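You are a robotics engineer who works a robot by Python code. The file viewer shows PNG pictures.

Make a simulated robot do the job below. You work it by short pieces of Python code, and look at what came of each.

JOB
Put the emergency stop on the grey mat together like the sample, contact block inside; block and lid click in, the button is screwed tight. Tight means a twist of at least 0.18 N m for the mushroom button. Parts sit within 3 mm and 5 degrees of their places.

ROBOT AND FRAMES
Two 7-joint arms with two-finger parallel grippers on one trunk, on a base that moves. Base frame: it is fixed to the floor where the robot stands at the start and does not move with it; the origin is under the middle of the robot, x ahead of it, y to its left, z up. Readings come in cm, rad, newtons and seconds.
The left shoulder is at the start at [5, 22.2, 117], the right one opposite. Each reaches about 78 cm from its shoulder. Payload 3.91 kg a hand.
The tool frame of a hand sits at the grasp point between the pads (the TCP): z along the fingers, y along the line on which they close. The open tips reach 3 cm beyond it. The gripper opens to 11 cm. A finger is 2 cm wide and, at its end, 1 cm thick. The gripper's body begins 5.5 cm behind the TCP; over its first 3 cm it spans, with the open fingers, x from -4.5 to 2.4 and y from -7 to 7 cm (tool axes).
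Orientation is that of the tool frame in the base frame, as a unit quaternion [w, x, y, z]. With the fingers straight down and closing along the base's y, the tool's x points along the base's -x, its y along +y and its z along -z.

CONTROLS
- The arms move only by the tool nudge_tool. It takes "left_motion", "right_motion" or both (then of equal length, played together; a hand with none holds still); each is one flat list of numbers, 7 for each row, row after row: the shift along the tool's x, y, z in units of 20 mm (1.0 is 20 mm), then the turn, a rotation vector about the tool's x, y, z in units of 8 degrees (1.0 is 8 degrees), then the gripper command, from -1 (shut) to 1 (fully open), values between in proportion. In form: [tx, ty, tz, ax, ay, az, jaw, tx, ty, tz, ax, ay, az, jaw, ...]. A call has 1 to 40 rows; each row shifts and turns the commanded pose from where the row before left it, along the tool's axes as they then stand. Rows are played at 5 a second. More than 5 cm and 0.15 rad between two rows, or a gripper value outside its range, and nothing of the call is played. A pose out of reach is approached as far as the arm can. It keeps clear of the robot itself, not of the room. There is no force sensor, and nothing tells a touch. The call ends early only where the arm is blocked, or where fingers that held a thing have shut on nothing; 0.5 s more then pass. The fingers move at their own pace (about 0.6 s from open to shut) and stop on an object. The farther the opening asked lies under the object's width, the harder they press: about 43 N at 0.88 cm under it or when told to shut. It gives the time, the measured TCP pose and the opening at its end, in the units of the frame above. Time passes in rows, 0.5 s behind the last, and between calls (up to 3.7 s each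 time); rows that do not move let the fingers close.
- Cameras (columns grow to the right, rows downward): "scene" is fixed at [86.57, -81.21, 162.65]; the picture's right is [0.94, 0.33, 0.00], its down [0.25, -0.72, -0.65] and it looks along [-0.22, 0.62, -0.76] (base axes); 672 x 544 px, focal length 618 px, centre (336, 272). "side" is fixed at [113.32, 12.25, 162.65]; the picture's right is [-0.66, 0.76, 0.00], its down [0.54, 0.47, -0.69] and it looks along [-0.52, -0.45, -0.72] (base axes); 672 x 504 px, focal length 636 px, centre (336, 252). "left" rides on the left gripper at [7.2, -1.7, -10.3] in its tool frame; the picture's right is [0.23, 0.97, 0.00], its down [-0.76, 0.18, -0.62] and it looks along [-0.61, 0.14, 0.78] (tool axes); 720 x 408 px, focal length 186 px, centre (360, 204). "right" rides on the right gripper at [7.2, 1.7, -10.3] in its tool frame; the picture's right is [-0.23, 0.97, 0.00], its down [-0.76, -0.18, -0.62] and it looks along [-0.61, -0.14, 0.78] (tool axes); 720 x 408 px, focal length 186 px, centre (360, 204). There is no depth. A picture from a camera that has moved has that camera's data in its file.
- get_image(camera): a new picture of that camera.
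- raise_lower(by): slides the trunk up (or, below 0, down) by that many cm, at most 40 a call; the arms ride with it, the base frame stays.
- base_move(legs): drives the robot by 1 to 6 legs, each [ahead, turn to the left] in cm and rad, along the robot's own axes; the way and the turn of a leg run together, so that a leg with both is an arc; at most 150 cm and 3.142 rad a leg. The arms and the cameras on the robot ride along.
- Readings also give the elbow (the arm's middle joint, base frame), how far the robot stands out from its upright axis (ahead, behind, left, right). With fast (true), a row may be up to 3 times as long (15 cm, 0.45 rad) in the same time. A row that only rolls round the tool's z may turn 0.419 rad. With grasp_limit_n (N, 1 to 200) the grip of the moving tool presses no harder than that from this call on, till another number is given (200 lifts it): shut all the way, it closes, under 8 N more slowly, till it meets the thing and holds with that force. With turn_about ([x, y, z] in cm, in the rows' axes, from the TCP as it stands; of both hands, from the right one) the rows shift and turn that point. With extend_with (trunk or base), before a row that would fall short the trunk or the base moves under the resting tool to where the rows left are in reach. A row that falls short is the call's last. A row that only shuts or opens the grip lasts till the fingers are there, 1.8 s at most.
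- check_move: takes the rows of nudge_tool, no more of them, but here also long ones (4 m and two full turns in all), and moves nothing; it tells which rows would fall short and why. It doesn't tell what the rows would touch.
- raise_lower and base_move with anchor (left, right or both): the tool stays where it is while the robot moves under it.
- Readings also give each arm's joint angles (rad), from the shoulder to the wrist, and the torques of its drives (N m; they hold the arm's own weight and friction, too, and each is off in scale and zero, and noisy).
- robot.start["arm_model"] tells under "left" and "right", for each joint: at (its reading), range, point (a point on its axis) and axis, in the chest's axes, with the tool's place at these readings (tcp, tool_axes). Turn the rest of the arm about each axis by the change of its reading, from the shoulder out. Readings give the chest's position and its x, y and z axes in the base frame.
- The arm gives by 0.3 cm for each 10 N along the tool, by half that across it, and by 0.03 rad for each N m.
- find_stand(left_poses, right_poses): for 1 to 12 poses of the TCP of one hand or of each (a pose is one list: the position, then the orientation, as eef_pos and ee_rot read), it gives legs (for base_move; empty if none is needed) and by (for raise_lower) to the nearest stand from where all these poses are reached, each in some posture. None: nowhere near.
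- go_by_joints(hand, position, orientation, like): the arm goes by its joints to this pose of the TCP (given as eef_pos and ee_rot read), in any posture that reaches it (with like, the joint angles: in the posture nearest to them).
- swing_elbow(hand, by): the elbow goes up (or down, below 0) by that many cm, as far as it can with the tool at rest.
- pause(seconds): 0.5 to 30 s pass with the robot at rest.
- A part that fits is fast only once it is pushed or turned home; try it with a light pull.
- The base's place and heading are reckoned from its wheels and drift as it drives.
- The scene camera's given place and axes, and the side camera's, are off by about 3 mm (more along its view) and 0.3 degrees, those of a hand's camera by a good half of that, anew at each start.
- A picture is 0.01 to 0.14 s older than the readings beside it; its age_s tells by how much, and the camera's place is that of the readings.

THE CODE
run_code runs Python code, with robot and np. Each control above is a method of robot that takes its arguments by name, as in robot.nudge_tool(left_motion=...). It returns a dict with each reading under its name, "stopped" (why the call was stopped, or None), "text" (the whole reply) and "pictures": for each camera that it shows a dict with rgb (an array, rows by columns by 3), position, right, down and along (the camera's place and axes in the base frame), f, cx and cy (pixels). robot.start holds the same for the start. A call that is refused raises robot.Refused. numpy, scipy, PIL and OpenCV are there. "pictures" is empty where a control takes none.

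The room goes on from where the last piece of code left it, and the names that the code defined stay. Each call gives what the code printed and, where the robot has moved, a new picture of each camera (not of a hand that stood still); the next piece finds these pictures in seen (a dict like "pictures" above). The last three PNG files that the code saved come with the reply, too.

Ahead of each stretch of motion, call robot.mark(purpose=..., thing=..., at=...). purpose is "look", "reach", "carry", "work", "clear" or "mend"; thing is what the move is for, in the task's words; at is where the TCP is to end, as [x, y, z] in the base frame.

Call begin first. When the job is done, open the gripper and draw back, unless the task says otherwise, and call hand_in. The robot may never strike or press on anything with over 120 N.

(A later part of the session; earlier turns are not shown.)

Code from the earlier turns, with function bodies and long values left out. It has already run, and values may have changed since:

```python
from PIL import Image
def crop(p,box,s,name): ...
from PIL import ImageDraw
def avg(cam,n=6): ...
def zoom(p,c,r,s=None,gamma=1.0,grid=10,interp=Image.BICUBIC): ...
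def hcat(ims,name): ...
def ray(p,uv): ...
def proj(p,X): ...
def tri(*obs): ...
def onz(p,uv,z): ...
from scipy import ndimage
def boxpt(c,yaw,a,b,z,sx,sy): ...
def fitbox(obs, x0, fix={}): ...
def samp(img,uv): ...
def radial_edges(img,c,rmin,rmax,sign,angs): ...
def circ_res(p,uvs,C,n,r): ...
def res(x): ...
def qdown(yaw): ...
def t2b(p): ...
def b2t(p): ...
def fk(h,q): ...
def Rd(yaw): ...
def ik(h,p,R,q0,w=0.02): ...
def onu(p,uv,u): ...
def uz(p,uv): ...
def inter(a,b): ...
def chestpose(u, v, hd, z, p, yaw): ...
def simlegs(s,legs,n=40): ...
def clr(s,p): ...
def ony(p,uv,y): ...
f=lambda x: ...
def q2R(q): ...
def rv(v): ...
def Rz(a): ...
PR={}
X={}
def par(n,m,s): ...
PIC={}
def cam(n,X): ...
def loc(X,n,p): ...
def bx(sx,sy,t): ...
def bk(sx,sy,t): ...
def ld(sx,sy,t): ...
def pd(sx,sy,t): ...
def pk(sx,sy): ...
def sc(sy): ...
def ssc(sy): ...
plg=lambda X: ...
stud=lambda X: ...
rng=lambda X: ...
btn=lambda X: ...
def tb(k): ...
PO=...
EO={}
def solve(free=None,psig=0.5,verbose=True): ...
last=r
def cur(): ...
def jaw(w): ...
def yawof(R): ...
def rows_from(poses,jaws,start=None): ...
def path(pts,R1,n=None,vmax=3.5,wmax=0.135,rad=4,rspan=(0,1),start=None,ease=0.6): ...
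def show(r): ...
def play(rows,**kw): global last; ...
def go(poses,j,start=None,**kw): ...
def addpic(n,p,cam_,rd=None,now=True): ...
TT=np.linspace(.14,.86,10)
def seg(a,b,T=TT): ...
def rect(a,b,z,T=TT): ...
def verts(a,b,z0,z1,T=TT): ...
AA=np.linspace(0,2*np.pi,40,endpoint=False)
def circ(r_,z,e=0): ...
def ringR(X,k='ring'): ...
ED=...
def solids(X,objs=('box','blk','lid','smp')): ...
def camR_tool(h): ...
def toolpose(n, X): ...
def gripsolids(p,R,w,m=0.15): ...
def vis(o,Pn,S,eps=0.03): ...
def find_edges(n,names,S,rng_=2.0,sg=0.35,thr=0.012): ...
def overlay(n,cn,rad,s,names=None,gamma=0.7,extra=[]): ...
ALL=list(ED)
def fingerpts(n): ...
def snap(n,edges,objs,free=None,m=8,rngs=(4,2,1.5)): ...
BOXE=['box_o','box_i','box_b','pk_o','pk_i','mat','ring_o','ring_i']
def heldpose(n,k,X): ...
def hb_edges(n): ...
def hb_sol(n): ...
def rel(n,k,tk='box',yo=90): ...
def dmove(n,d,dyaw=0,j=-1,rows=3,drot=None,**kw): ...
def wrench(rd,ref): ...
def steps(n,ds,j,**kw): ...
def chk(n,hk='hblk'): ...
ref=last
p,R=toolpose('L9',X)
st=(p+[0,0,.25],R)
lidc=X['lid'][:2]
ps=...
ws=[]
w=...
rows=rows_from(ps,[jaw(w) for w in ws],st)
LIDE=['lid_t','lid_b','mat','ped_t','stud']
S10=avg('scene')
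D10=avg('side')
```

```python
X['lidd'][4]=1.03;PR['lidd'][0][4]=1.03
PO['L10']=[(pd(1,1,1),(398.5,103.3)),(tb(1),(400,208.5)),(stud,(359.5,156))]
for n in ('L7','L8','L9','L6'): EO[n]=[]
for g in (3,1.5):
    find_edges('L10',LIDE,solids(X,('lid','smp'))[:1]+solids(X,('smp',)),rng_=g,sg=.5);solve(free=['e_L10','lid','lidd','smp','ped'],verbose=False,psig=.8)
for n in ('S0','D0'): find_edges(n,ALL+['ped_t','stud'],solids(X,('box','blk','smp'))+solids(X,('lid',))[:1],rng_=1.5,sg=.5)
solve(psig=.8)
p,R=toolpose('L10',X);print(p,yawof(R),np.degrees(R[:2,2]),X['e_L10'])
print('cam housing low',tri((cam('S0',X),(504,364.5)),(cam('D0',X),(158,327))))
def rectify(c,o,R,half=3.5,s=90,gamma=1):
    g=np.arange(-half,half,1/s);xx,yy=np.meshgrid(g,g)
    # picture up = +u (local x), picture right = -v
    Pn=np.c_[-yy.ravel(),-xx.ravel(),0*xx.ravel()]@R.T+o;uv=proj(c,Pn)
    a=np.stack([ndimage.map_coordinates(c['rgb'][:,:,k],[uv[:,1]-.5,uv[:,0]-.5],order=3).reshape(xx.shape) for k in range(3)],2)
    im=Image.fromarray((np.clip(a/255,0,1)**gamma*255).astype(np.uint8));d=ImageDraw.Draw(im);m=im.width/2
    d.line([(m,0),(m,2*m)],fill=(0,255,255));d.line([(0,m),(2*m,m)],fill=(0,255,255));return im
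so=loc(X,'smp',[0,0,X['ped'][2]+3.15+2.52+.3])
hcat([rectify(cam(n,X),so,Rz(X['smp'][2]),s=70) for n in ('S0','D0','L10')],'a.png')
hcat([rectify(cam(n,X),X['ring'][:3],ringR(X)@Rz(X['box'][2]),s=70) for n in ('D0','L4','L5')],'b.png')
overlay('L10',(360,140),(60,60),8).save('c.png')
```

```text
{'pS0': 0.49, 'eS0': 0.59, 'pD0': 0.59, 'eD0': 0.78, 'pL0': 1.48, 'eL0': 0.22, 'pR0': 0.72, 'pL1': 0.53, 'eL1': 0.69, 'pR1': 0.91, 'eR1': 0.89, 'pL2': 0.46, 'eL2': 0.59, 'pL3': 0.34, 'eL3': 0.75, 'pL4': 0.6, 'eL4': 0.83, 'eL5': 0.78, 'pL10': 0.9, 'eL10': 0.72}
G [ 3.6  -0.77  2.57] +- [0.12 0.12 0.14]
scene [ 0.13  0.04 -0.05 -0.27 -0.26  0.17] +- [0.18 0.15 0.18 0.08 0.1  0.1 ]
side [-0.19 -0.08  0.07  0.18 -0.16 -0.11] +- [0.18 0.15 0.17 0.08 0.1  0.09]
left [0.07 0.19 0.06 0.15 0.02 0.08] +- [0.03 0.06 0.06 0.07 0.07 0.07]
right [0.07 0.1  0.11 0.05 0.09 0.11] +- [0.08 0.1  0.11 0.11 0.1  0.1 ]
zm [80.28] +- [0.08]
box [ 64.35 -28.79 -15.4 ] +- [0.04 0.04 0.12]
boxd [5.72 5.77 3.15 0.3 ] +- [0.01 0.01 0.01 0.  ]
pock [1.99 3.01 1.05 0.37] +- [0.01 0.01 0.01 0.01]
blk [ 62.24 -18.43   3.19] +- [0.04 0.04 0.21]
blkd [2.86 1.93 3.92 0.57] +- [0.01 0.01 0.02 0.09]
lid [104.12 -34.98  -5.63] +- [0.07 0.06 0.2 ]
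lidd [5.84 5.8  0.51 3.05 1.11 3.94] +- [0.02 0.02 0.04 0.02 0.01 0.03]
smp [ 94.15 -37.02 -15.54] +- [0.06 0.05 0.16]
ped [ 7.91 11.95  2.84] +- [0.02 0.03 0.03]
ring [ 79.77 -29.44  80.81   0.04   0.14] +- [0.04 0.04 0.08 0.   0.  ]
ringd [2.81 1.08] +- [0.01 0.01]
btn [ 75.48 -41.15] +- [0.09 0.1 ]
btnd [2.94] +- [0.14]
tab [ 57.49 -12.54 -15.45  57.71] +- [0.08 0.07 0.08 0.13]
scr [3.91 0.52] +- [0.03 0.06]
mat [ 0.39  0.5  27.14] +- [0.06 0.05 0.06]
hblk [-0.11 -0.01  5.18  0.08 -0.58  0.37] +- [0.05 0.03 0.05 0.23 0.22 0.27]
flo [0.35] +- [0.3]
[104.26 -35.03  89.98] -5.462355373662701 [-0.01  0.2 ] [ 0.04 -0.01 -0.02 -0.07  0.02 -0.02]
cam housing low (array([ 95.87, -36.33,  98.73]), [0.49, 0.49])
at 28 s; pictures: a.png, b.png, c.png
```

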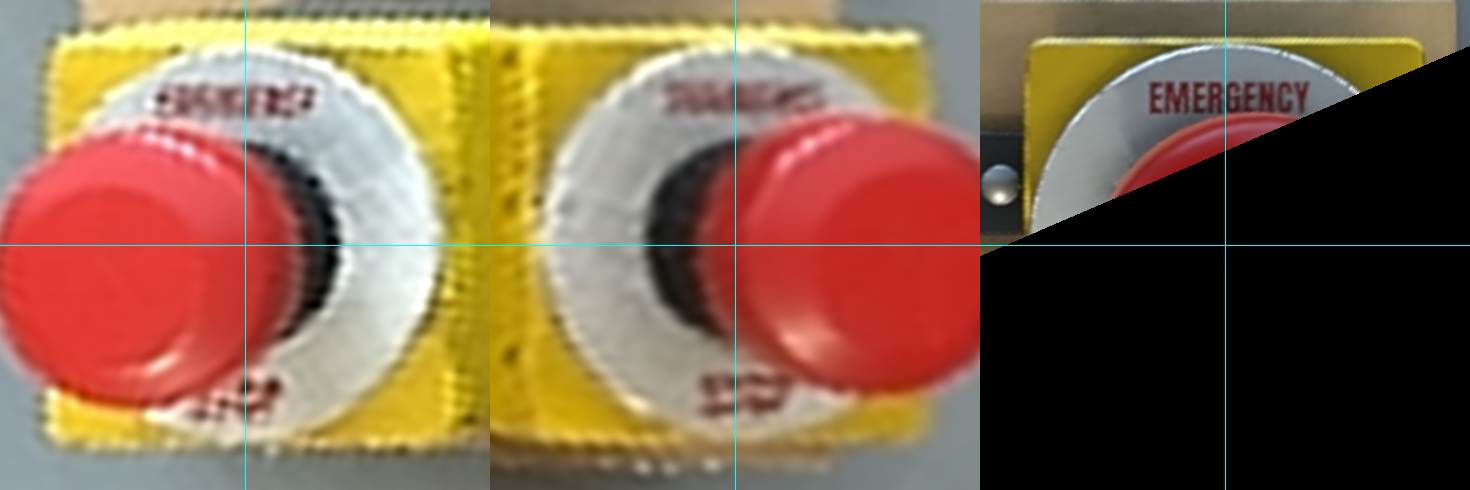

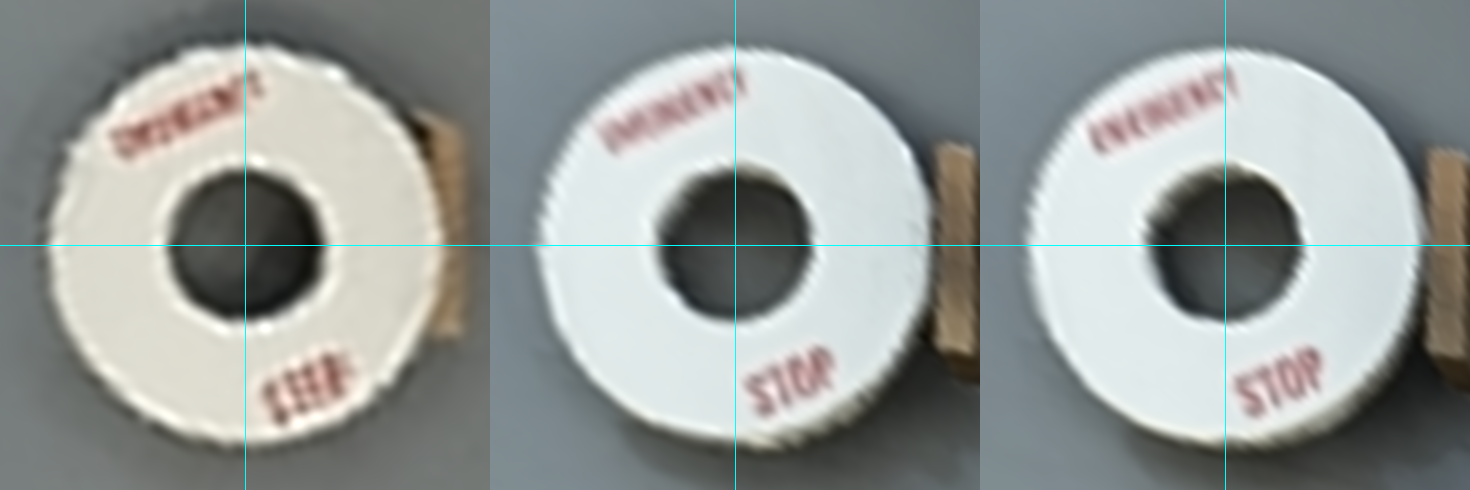

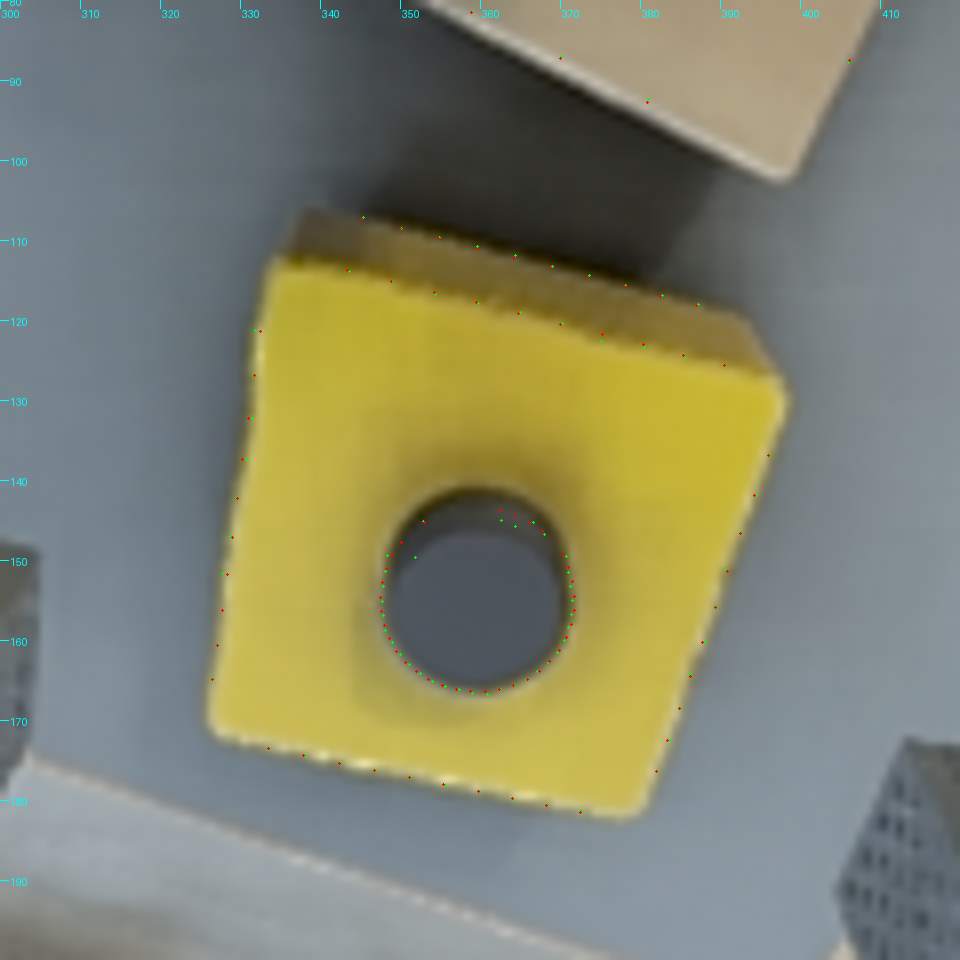

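```python
robot.mark(purpose='reach',thing='lid',at=[104.12,-34.98,84.85])
st=toolpose('L10',X)
go(path([[104.12,-34.98,84.9]],Rd(-5.6),n=5,start=st),jaw(8.4),start=st)
addpic('L11',avg('left',10),'left',last)
for g in (4,2,1.5):
    find_edges('L11',LIDE,solids(X,('lid',))[:1]+solids(X,('smp',)),rng_=g,sg=.5);solve(free=['e_L11'],verbose=False,psig=.8)
p,R=toolpose('L11',X);print(p,yawof(R),np.degrees(R[:2,2]),X['e_L11'],'lid in tool',R.T@(loc(X,'lid',[0,0,0])-p))
overlay('L11',(360,150),(90,80),6,extra=[fingerpts('L11')]).save('a.png')
```

```text
t 29.1 pos [103.88, -34.86, 84.99] yaw -5.50 z-axis [-0.12 -0.11] open 8.41 stopped None
  q [1.487, 0.614, -1.939, 0.942, -1.374, 1.197, -1.578] tau [15.0, 0.74, 5.5, -1.15, 0.03, 0.03, -0.04] elbow [104.54, -7.97, 114.07] chest [60.89, 13.44, 116.95] [60.93, 13.54, -1.355]
   ["left joints allow a turn about the tool's z of: [1.396, -4.712]"]
left 6.018725662929001
[103.91 -34.87  85.04] -5.6450466960540275 [0.22 0.12] [ 0.05 -0.   -0.11 -0.26 -0.09  0.  ] lid in tool [-0.2  -0.11  4.75]
at 29 s; pictures: scene, left, side, a.png
```

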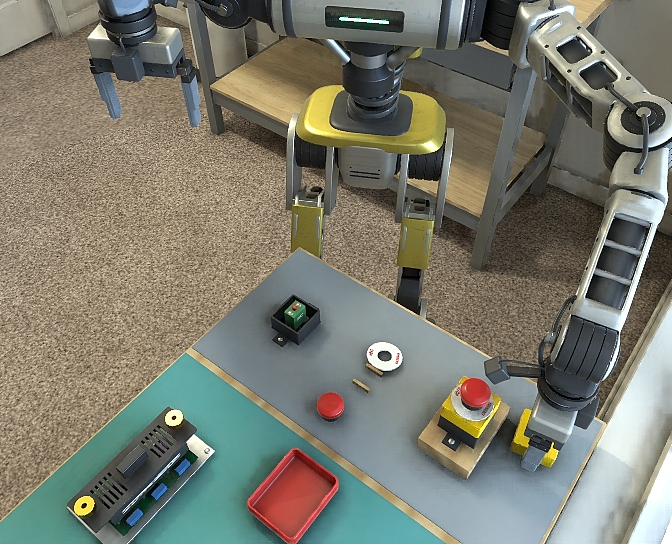

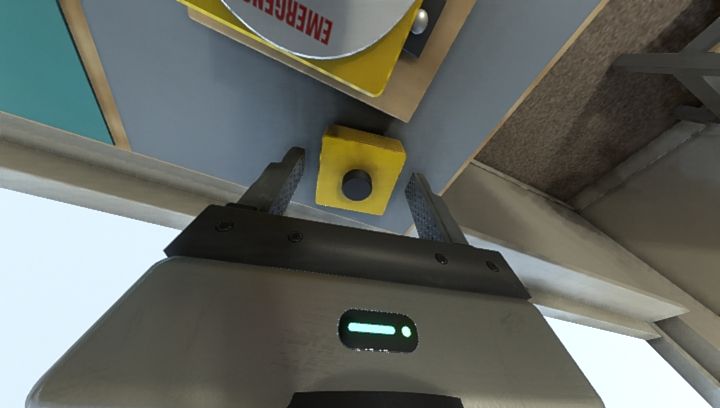

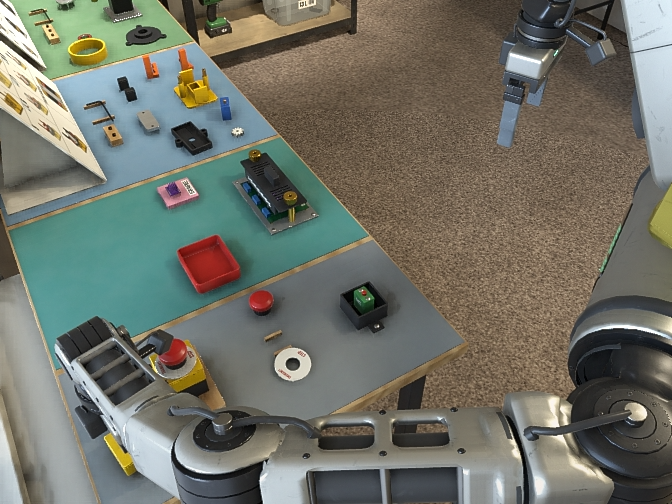

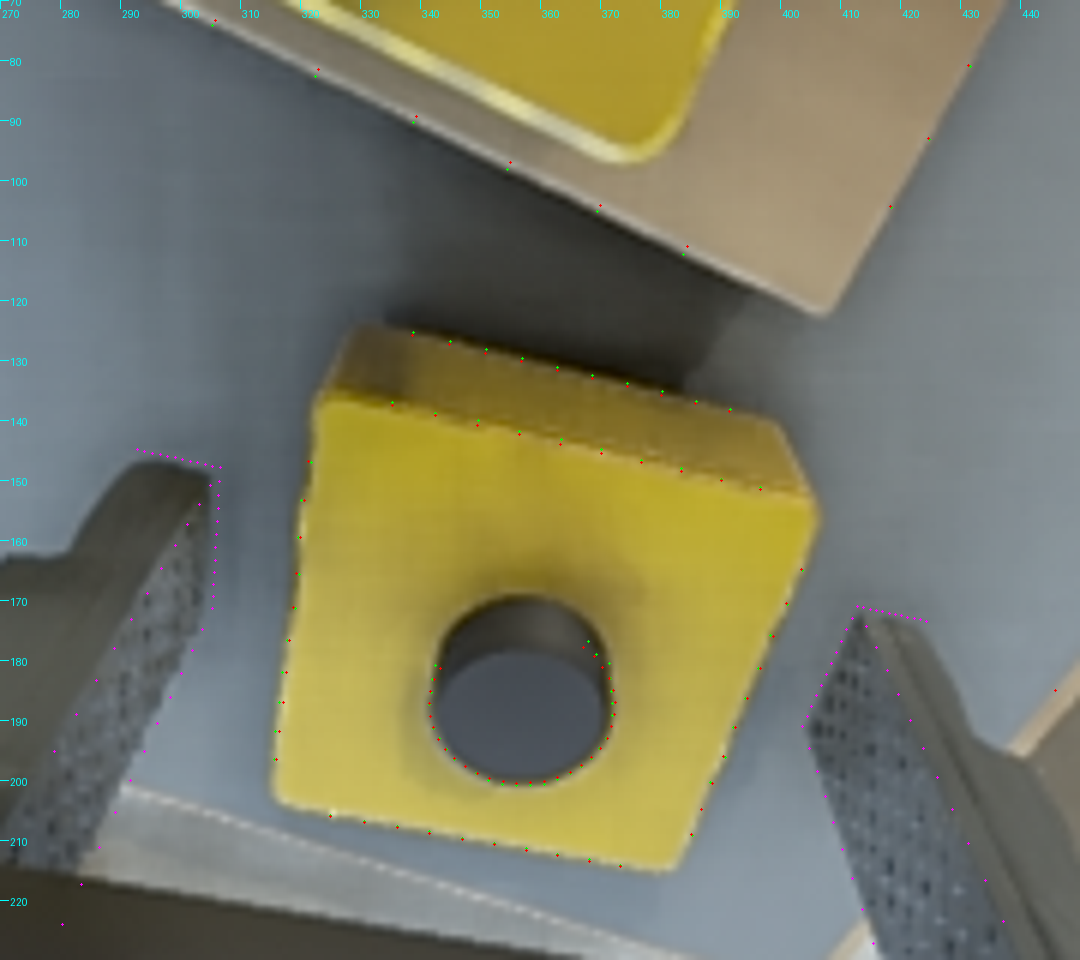

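```python
ED['stud']=lambda X,e=0: loc(X,'lid',np.r_[circ(X['lidd'][4],X['lidd'][5],e)[np.cos(AA)>.1],circ(X['lidd'][4],X['lidd'][3],e)[np.cos(AA)<-.5]])
X['lidd'][4:6]=[1.03,4.2]
for n in ('S0','D0'): find_edges(n,ALL+['ped_t'],solids(X),rng_=1.5,sg=.5)
for g in (2,1.5):
    for n in ('L10','L11'): find_edges(n,LIDE,solids(X,('lid',))[:1]+solids(X,('smp',)),rng_=g,sg=.5)
    solve(free=['e_L10','e_L11','lid','lidd','ped','smp'],verbose=(g==1.5),psig=.8)
p,R=toolpose('L11',X);lt=R.T@(loc(X,'lid',[0,0,0])-p);print(p,lt)
d=R@np.array([-.12,-.06,.1])
steps('L11',[d,d],[jaw(6.8),-1]);play([0,0,0,0,0,0,-1])
assert 5.3<last['left_opening']<6.1
p=p+d;st=(p,R)
Rb=Rd(X['box'][2]);tl=np.r_[X['box'][:2],90.3]-Rb@np.array([-.1,0,0])
robot.mark(purpose='carry',thing='lid',at=[float(tl[0]),float(tl[1]),87.6])
ps=path([np.r_[p[:2],100.5],[84,-31,100.5],np.r_[tl[:2],96],tl],Rb,rad=4.5,rspan=(.3,.85),vmax=4.2,start=st,ease=.5)
print(np.array([b2t(q) for q,_ in ps]).round(1).tolist())
go(ps,-1,start=st)
addpic('L12',avg('left',10),'left',last)
par('hlid',[-.1,0,lt[2]-.1,0,0,0],[.3,.04,.08,.3,.5,.3])
def hl_edges(n):
    def f(X,e=0):
        o,R=heldpose(n,'hlid',X);a,b,z0,z1,r_,z2=X['lidd']
        return np.r_[rect(a,b,z1,TT+e),rect(a,b,z0,TT+e),circ(r_,z2,e)[np.cos(AA)>.1],circ(r_,z1,e)[np.cos(AA)<-.5]]@R.T+o
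    ED['hlid'+n]=f;return 'hlid'+n
def hl_sol(n):
    o,R=heldpose(n,'hlid',X);a,b,z0,z1=X['lidd'][:4]
    return [(o+R@[0,0,(z0+z1)/2],R,np.array([a/2,b/2,(z1-z0)/2]))]
overlay('L12',(358,150),(90,75),7,names=BOXE+[hl_edges('L12')]).save('a.png')
```

```text
{'pS0': 0.48, 'eS0': 0.58, 'pD0': 0.55, 'eD0': 0.7, 'pL0': 1.48, 'eL0': 0.22, 'pR0': 0.72, 'pL1': 0.57, 'eL1': 0.69, 'pR1': 0.9, 'eR1': 0.89, 'pL2': 0.46, 'eL2': 0.59, 'pL3': 0.34, 'eL3': 0.75, 'pL4': 0.6, 'eL4': 0.83, 'eL5': 0.78, 'pL10': 0.62, 'eL10': 0.59, 'eL11': 0.54}
lid [104.12 -34.98  -5.71] +- [0.01 0.01 0.15]
lidd [5.84 5.8  0.49 3.04 1.05 4.09] +- [0.01 0.01 0.03 0.01 0.01 0.03]
smp [ 94.16 -37.03 -15.74] +- [0.01 0.01 0.11]
ped [ 7.95 11.98  2.88] +- [0.02 0.03 0.03]
[103.93 -34.86  85.03] [-0.19 -0.11  4.75]
t 30.1 pos [103.87, -34.9, 84.99] yaw -5.50 z-axis [-0.01 -0.11] open 5.71 stopped None
  q [1.487, 0.613, -1.937, 0.939, -1.374, 1.199, -1.58] tau [13.55, 0.28, 4.65, -2.28, 0.17, 0.09, -0.05] elbow [104.54, -7.97, 114.07] chest [60.88, 13.46, 116.95] [60.93, 13.54, -1.355]
   ["left joints allow a turn about the tool's z of: [1.396, -4.712]"]
t 30.4 pos [103.87, -34.9, 84.99] yaw -5.39 z-axis [0. 0.] open 5.71 stopped None
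  q [1.487, 0.613, -1.937, 0.937, -1.374, 1.199, -1.58] tau [13.21, 0.76, 4.69, -1.49, 0.09, 0.1, -0.05] elbow [104.54, -7.97, 114.07] chest [60.88, 13.46, 116.95] [60.93, 13.54, -1.355]
   ["left joints allow a turn about the tool's z of: [1.396, -4.712]"]
[[50.8, -9.2, 86.3], [50.8, -9.2, 87.8], [50.8, -9.2, 89.5], [50.8, -9.2, 91.4], [50.8, -9.2, 93.7], [50.8, -9.2, 96.4], [49.8, -9.3, 99.3], [46.7, -9.5, 100.5], [43.0, -9.8, 100.5], [39.1, -10.1, 100.5], [35.1, -10.4, 100.5], [31.1, -10.8, 100.3], [27.2, -11.3, 99.7], [23.7, -11.8, 98.9], [20.4, -12.3, 98.2], [17.4, -12.8, 97.5], [14.8, -13.2, 96.9], [12.7, -13.6, 96.1], [11.3, -13.8, 94.7], [10.8, -13.9, 93.1], [10.8, -13.9, 91.7], [10.8, -13.9, 90.3]]
t 35.3 pos [64.26, -28.75, 90.05] yaw -15.40 z-axis [-0.14 -0.21] open 5.71 stopped None
  q [1.623, 0.01, -1.913, 1.415, -1.463, 1.239, -0.677] tau [12.55, 0.26, 6.68, -1.37, 0.1, 0.1, -0.07] elbow [88.6, -15.98, 118.3] chest [61.02, 13.62, 117.33] [60.93, 13.54, -1.355]
   ["left joints allow a turn about the tool's z of: [2.269, -4.014]"]
left 3.954149139527885
at 35 s; pictures: scene, left, side, a.png
```

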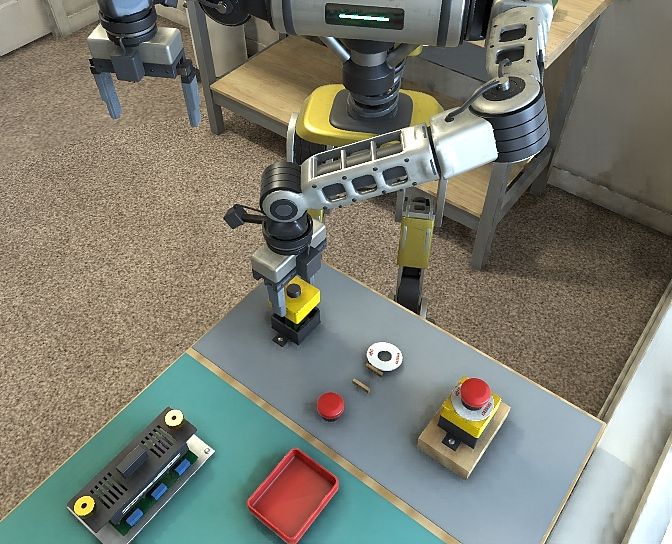

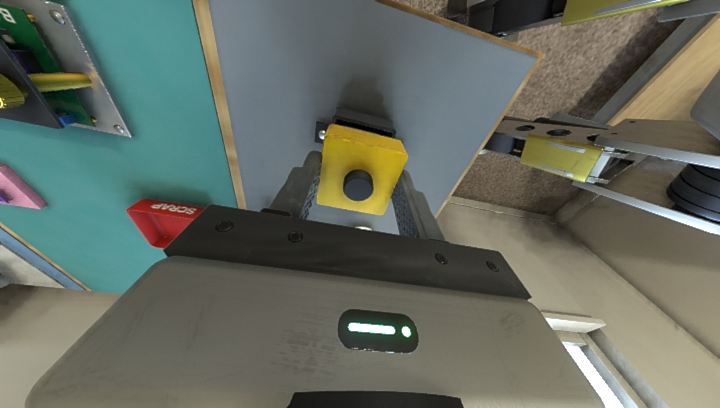

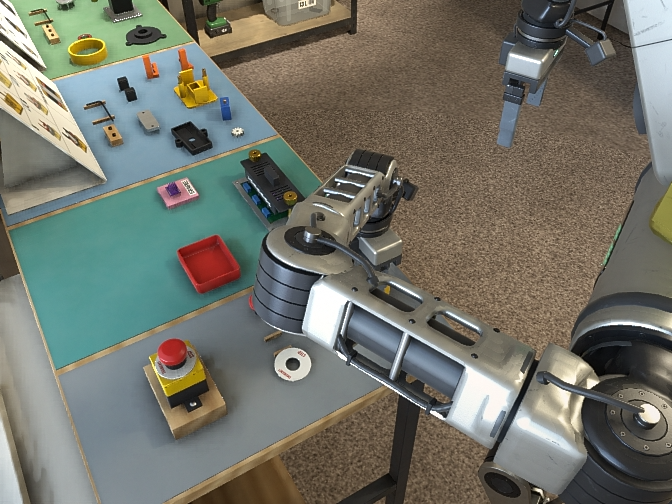

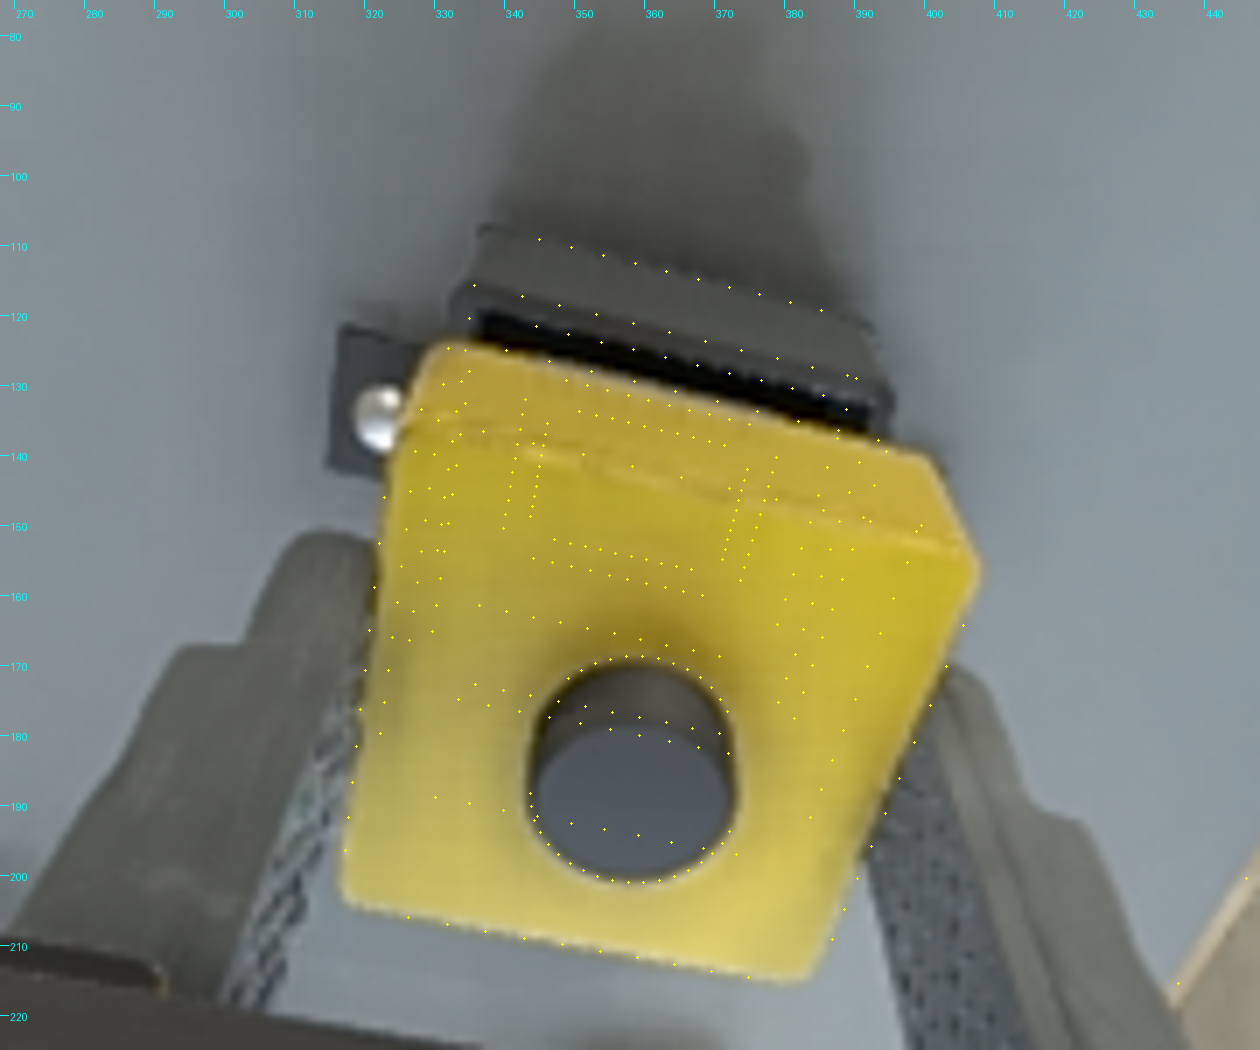

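```python
ED['box_v']=lambda X,e=0: loc(X,'box',verts(X['boxd'][0]-.06,X['boxd'][1],0,X['boxd'][2],TT+e))
PO['L12']=[(bx(-1,-1,0),(336.3,106.5)),(bx(-1,1,0),(393.3,121.3))]
def lidchk(n,free=[],sn=None,pic=True):
    if n not in PIC: addpic(n,avg('left',10),'left',last)
    for g in (2.5,1.5):
        find_edges(n,['box_o','box_i','box_b','box_v','mat',hl_edges(n)],solids(X,('box','smp'))+hl_sol(n),rng_=g,sg=.5)
        if sn:
            if sn not in PIC: addpic(sn,avg('scene'),'scene',None,False)
            find_edges(sn,[hl_edges(n)],hl_sol(n)+gripsolids(*toolpose(n,X),5.7,m=.3)+[(toolpose(n,X)[0]+toolpose(n,X)[1]@[-3.5,0,-7.5],toolpose(n,X)[1],np.array([1.3,2,2.3]))],rng_=1.5,sg=.5)
        solve(free=['e_'+n]+free,verbose=False,psig=.5)
    rel(n,'hlid',yo=0);print(X['e_'+n],X['hlid'])
lidchk('L12',['hlid']);lidchk('L12',['hlid'],'S12')
hcat([overlay('L12',(358,155),(60,65),7),overlay('S12',(297,312),(35,40),11)],'a.png')
```

```text
L12 held origin in box frame [ 0.01 -0.02  5.23] rot [ 0.08  0.59 -0.1 ] tool [ 64.26 -28.77  90.18]
[-0.08  0.05 -0.06  0.02  0.26 -0.04] [-0.1  -0.02  4.67 -0.04  0.55  0.14]
scene 0.7270354814330806
L12 held origin in box frame [0.01 0.04 5.23] rot [0.1  0.57 0.11] tool [ 64.28 -28.72  90.19]
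[-0.01  0.07 -0.06  0.04  0.18 -0.15] [-0.11 -0.01  4.67 -0.18  0.53 -0.05]
at 35 s; pictures: a.png
```

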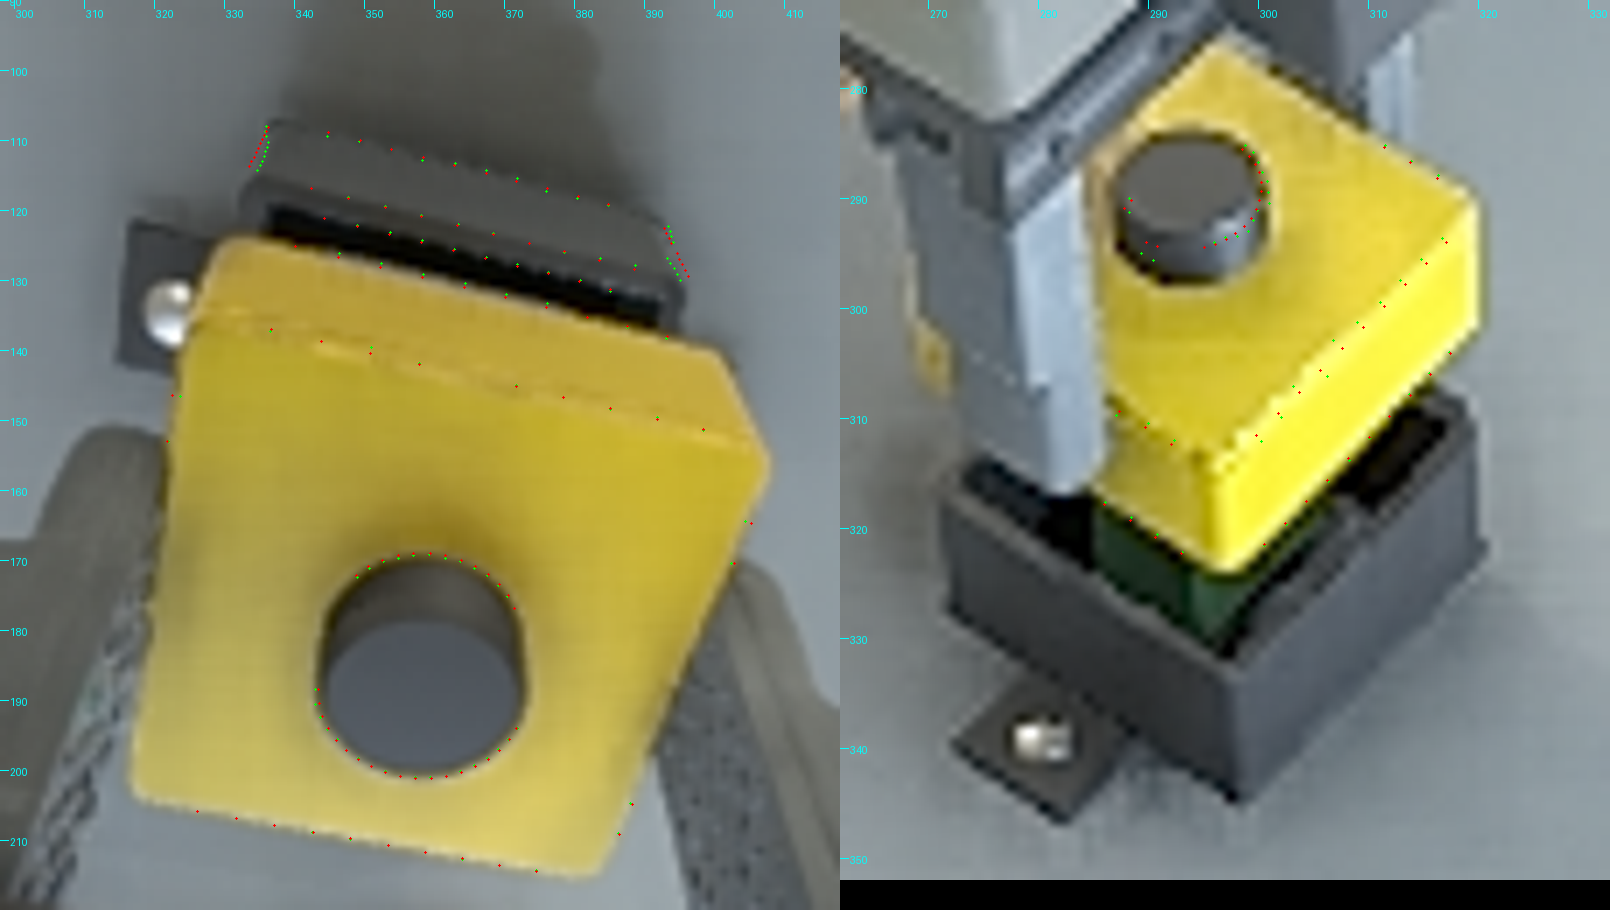

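```python
B=Rz(X['box'][2])
dmove('L12',B@[-.03,-.01,-1.85],rows=3,drot=B@np.array([-.05,-.3,0]))
ref=last
lidchk('L13');lidchk('L13',[],'S13')
hcat([overlay('L13',(358,155),(60,65),7),overlay('S13',(297,312),(35,40),11)],'a.png')
```

```text
t 36.1 pos [64.3, -28.79, 88.34] yaw -15.40 z-axis [ 0.04 -0.58] open 5.71 stopped None
  q [1.592, 0.002, -1.939, 1.401, -1.494, 1.21, -0.672] tau [13.45, 0.61, 6.49, -1.0, -0.09, 0.0, 0.01] elbow [88.07, -16.14, 117.34] chest [61.01, 13.62, 117.33] [60.93, 13.54, -1.355]
   ["left joints allow a turn about the tool's z of: [2.269, -3.665]"]
left 3.052705301126414
L13 held origin in box frame [0.08 0.01 3.41] rot [-0.19  0.21 -0.01] tool [ 64.31 -28.73  88.36]
[-0.06 -0.   -0.04 -0.03  0.11 -0.02] [-0.11 -0.01  4.67 -0.18  0.53 -0.05]
scene 0.7272552137330138
L13 held origin in box frame [0.07 0.06 3.43] rot [-0.36  0.14  0.01] tool [ 64.32 -28.66  88.39]
[ 0.04  0.01 -0.06 -0.06 -0.02 -0.15] [-0.11 -0.01  4.67 -0.18  0.53 -0.05]
at 36 s; pictures: scene, left, side, a.png
```

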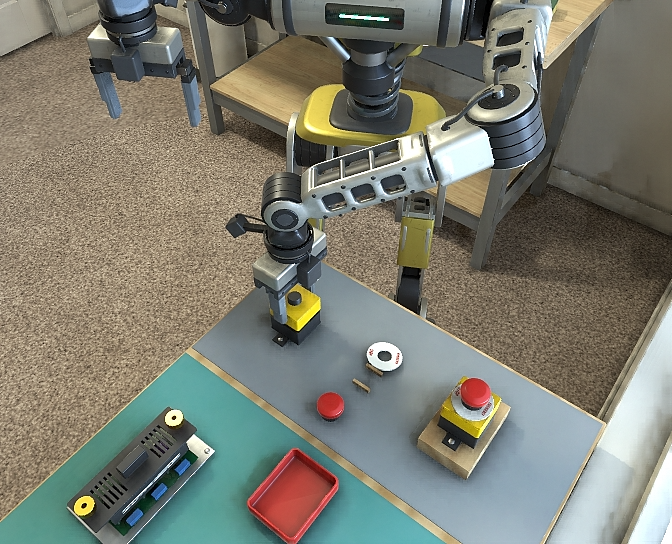

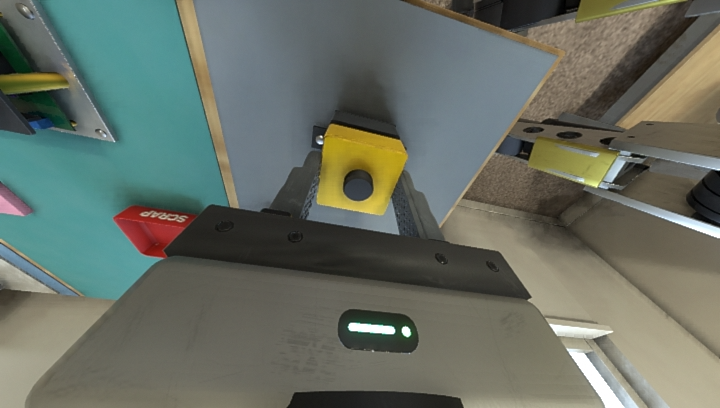

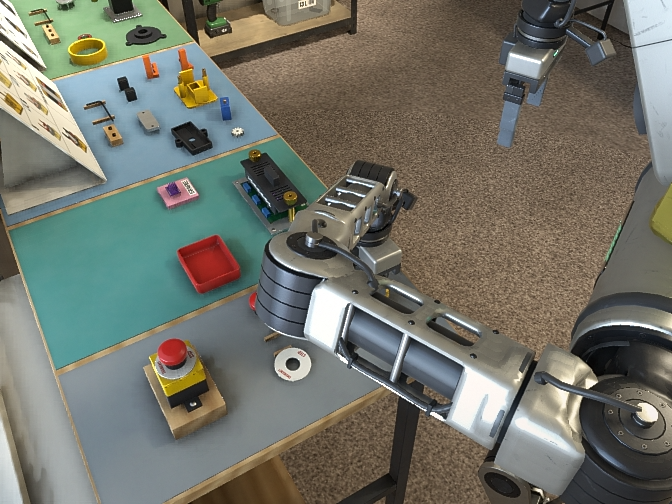

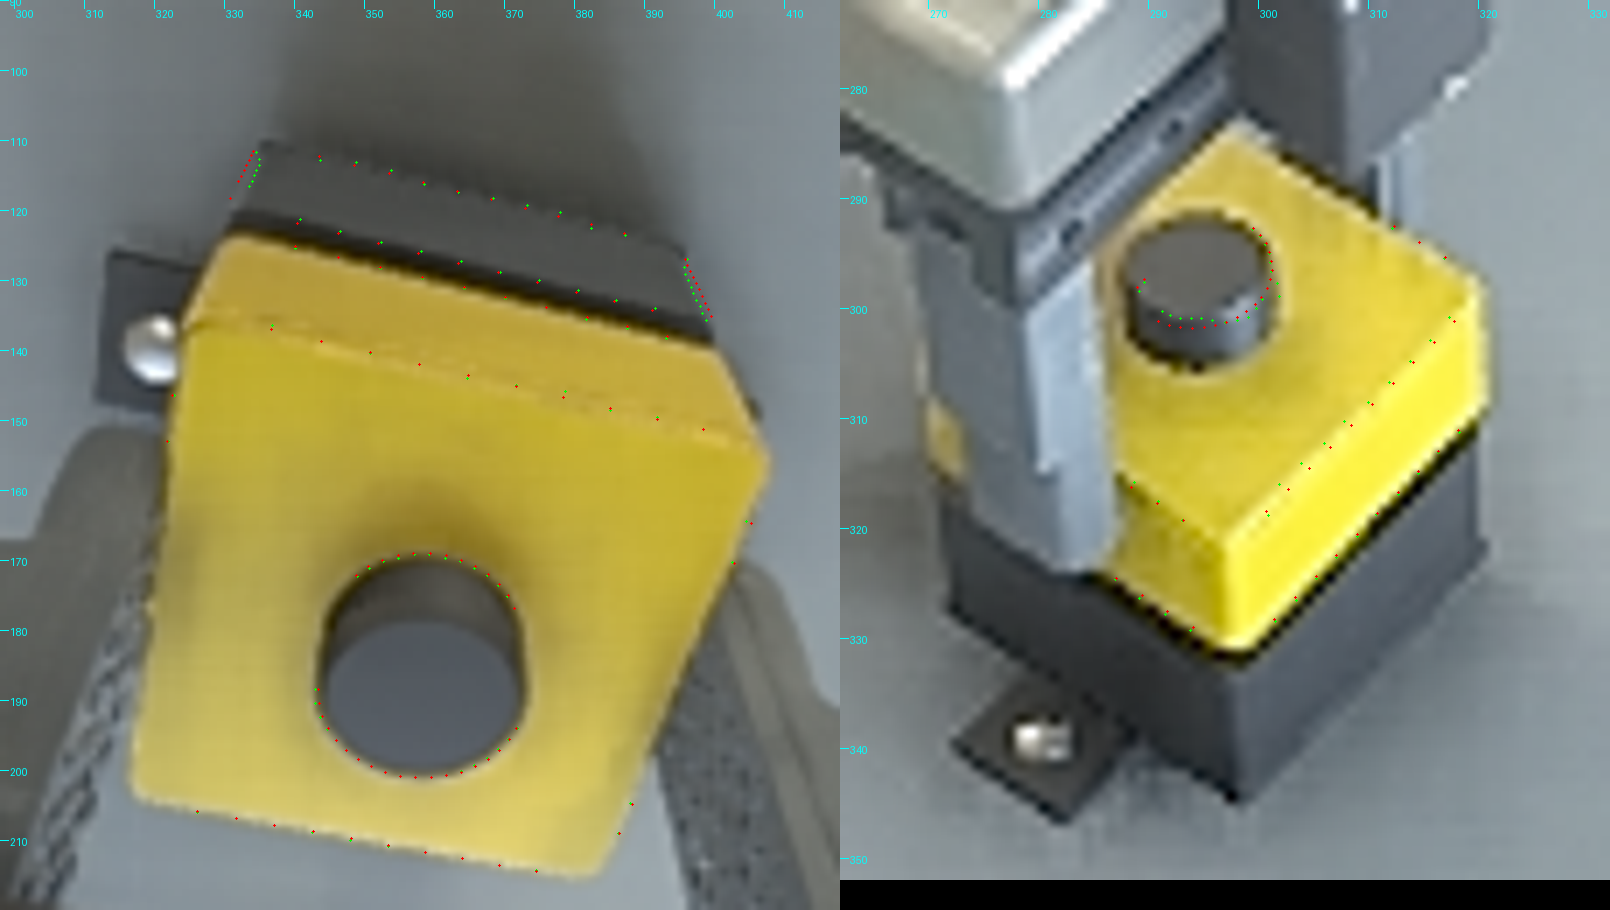

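```python
robot.mark(purpose='work',thing='lid',at=[64.25,-28.72,87.6])
steps('L13',[B@[-.06,-.03,-.1],B@[-.06,-.03,-.25],B@[-.06,-.03,-.45],B@[-.06,-.03,-.65]],-1)
print(wrench(last,ref))
lidchk('L14');lidchk('L14',[],'S14')
hcat([overlay('L14',(358,155),(60,65),7),overlay('S14',(297,312),(35,40),11)],'a.png')
```

```text
t 37.3 pos [64.22, -28.79, 87.72] yaw -15.29 z-axis [ 0.07 -0.36] open 5.71 stopped None
  q [1.578, -0.005, -1.944, 1.384, -1.497, 1.204, -0.675] tau [13.45, 0.37, 6.23, -2.02, -0.49, -0.08, -0.19] elbow [88.27, -16.02, 116.51] chest [61.01, 13.63, 117.33] [60.93, 13.54, -1.355]
   ["left joints allow a turn about the tool's z of: [2.269, -3.665]"]
(array([ 0.18, -2.16, -1.49]), array([ 0.  , -0.24, -0.26, -1.02, -0.4 , -0.08, -0.2 ]))
left 4.855705426598868
L14 held origin in box frame [-0.05 -0.03  2.78] rot [-0.08  0.18  0.07] tool [ 64.17 -28.75  87.74]
[-0.05  0.01  0.01 -0.16 -0.01  0.06] [-0.11 -0.01  4.67 -0.18  0.53 -0.05]
scene 0.7271128184108109
L14 held origin in box frame [-0.05 -0.01  2.8 ] rot [-0.18  0.13  0.1 ] tool [ 64.18 -28.71  87.76]
[-0.    0.02 -0.01 -0.18 -0.08 -0.03] [-0.11 -0.01  4.67 -0.18  0.53 -0.05]
at 37 s; pictures: scene, left, side, a.png
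```

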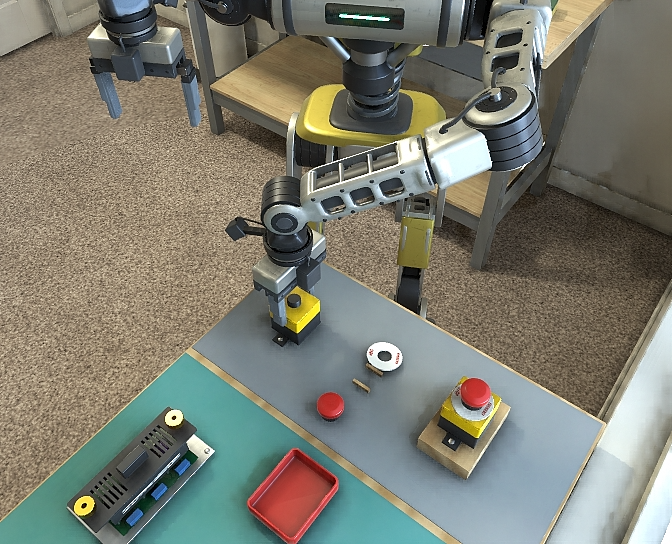

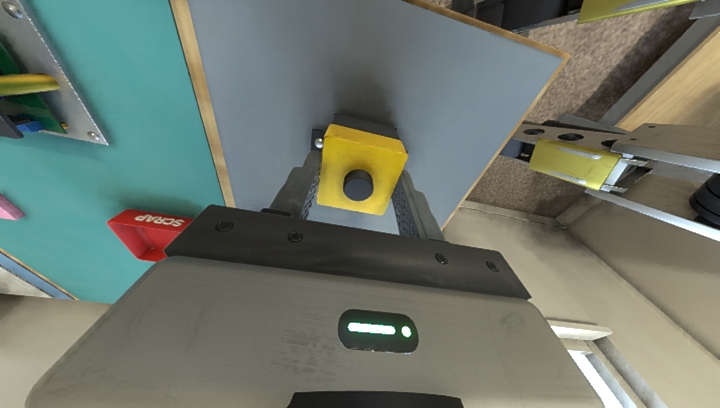

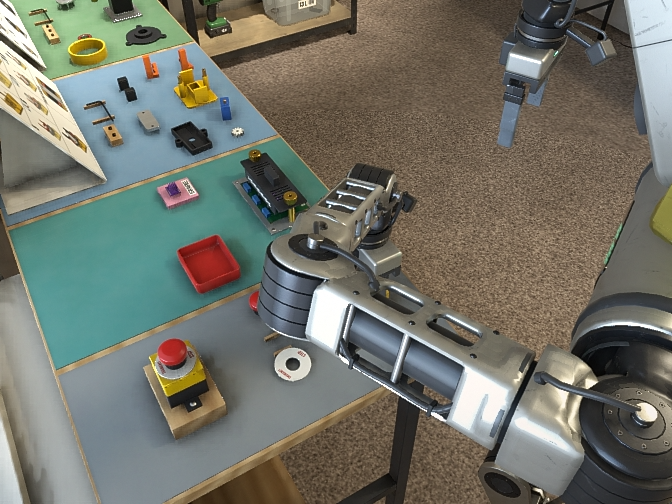

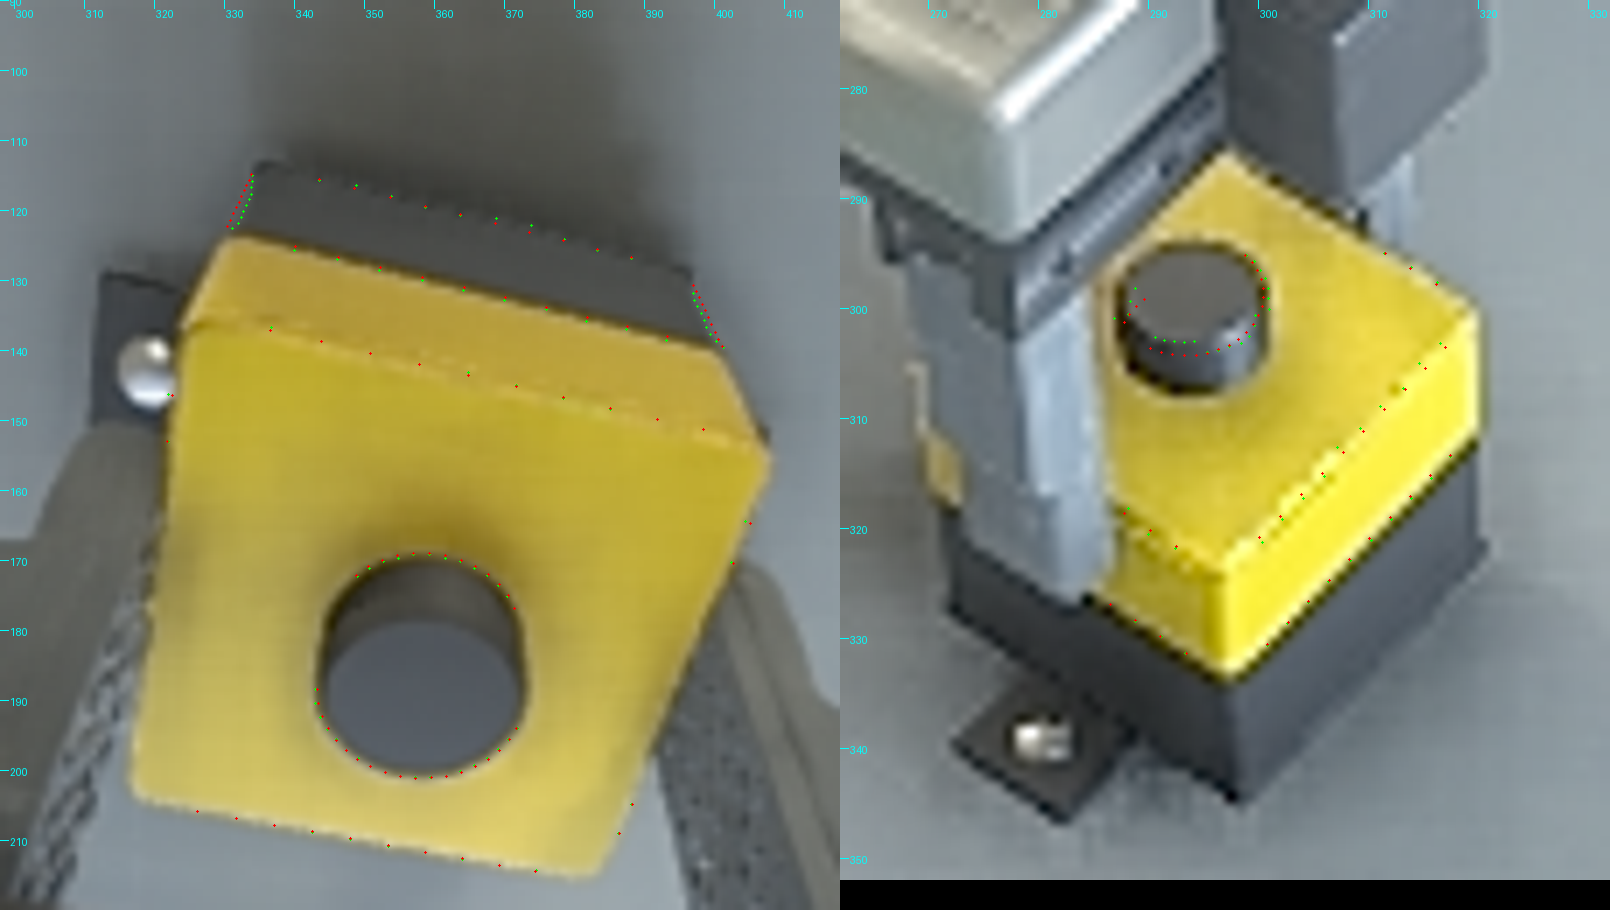

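```python
steps('L14',[B@[.02,0,-.3],B@[.02,0,-.65],B@[.02,0,-1.0],B@[.02,0,-1.35],B@[.02,0,-1.6]],-1)
print(wrench(last,ref))
lidchk('L15');lidchk('L15',[],'S15')
hcat([overlay('L15',(358,155),(60,65),7),overlay('S15',(297,312),(35,40),11)],'a.png')
```

```text
t 38.4 pos [64.24, -28.7, 87.55] yaw -15.29 z-axis [-0.02 -0.11] open 5.71 stopped None
  q [1.566, -0.012, -1.943, 1.363, -1.494, 1.208, -0.691] tau [3.2, 0.29, -0.71, -2.03, -1.18, -1.45, -0.07] elbow [88.14, -16.19, 116.62] chest [60.98, 13.9, 117.39] [60.94, 13.55, -1.355]
   ["left joints allow a turn about the tool's z of: [2.269, -3.665]"]
(array([ -4.54,  -8.64, -33.17]), array([-10.25,  -0.32,  -7.2 ,  -1.03,  -1.09,  -1.45,  -0.08]))
left 3.538065606583921
L15 held origin in box frame [-0.06 -0.03  2.64] rot [0.27 0.41 0.09] tool [ 64.17 -28.77  87.6 ]
[-0.07 -0.04 -0.   -0.14  0.07  0.1 ] [-0.11 -0.01  4.67 -0.18  0.53 -0.05]
scene 0.7271215432319859
L15 held origin in box frame [-0.08  0.    2.68] rot [0.13 0.26 0.1 ] tool [ 64.16 -28.72  87.64]
[ 0.   -0.05 -0.05 -0.26 -0.05 -0.01] [-0.11 -0.01  4.67 -0.18  0.53 -0.05]
at 38 s; pictures: scene, side, a.png
```

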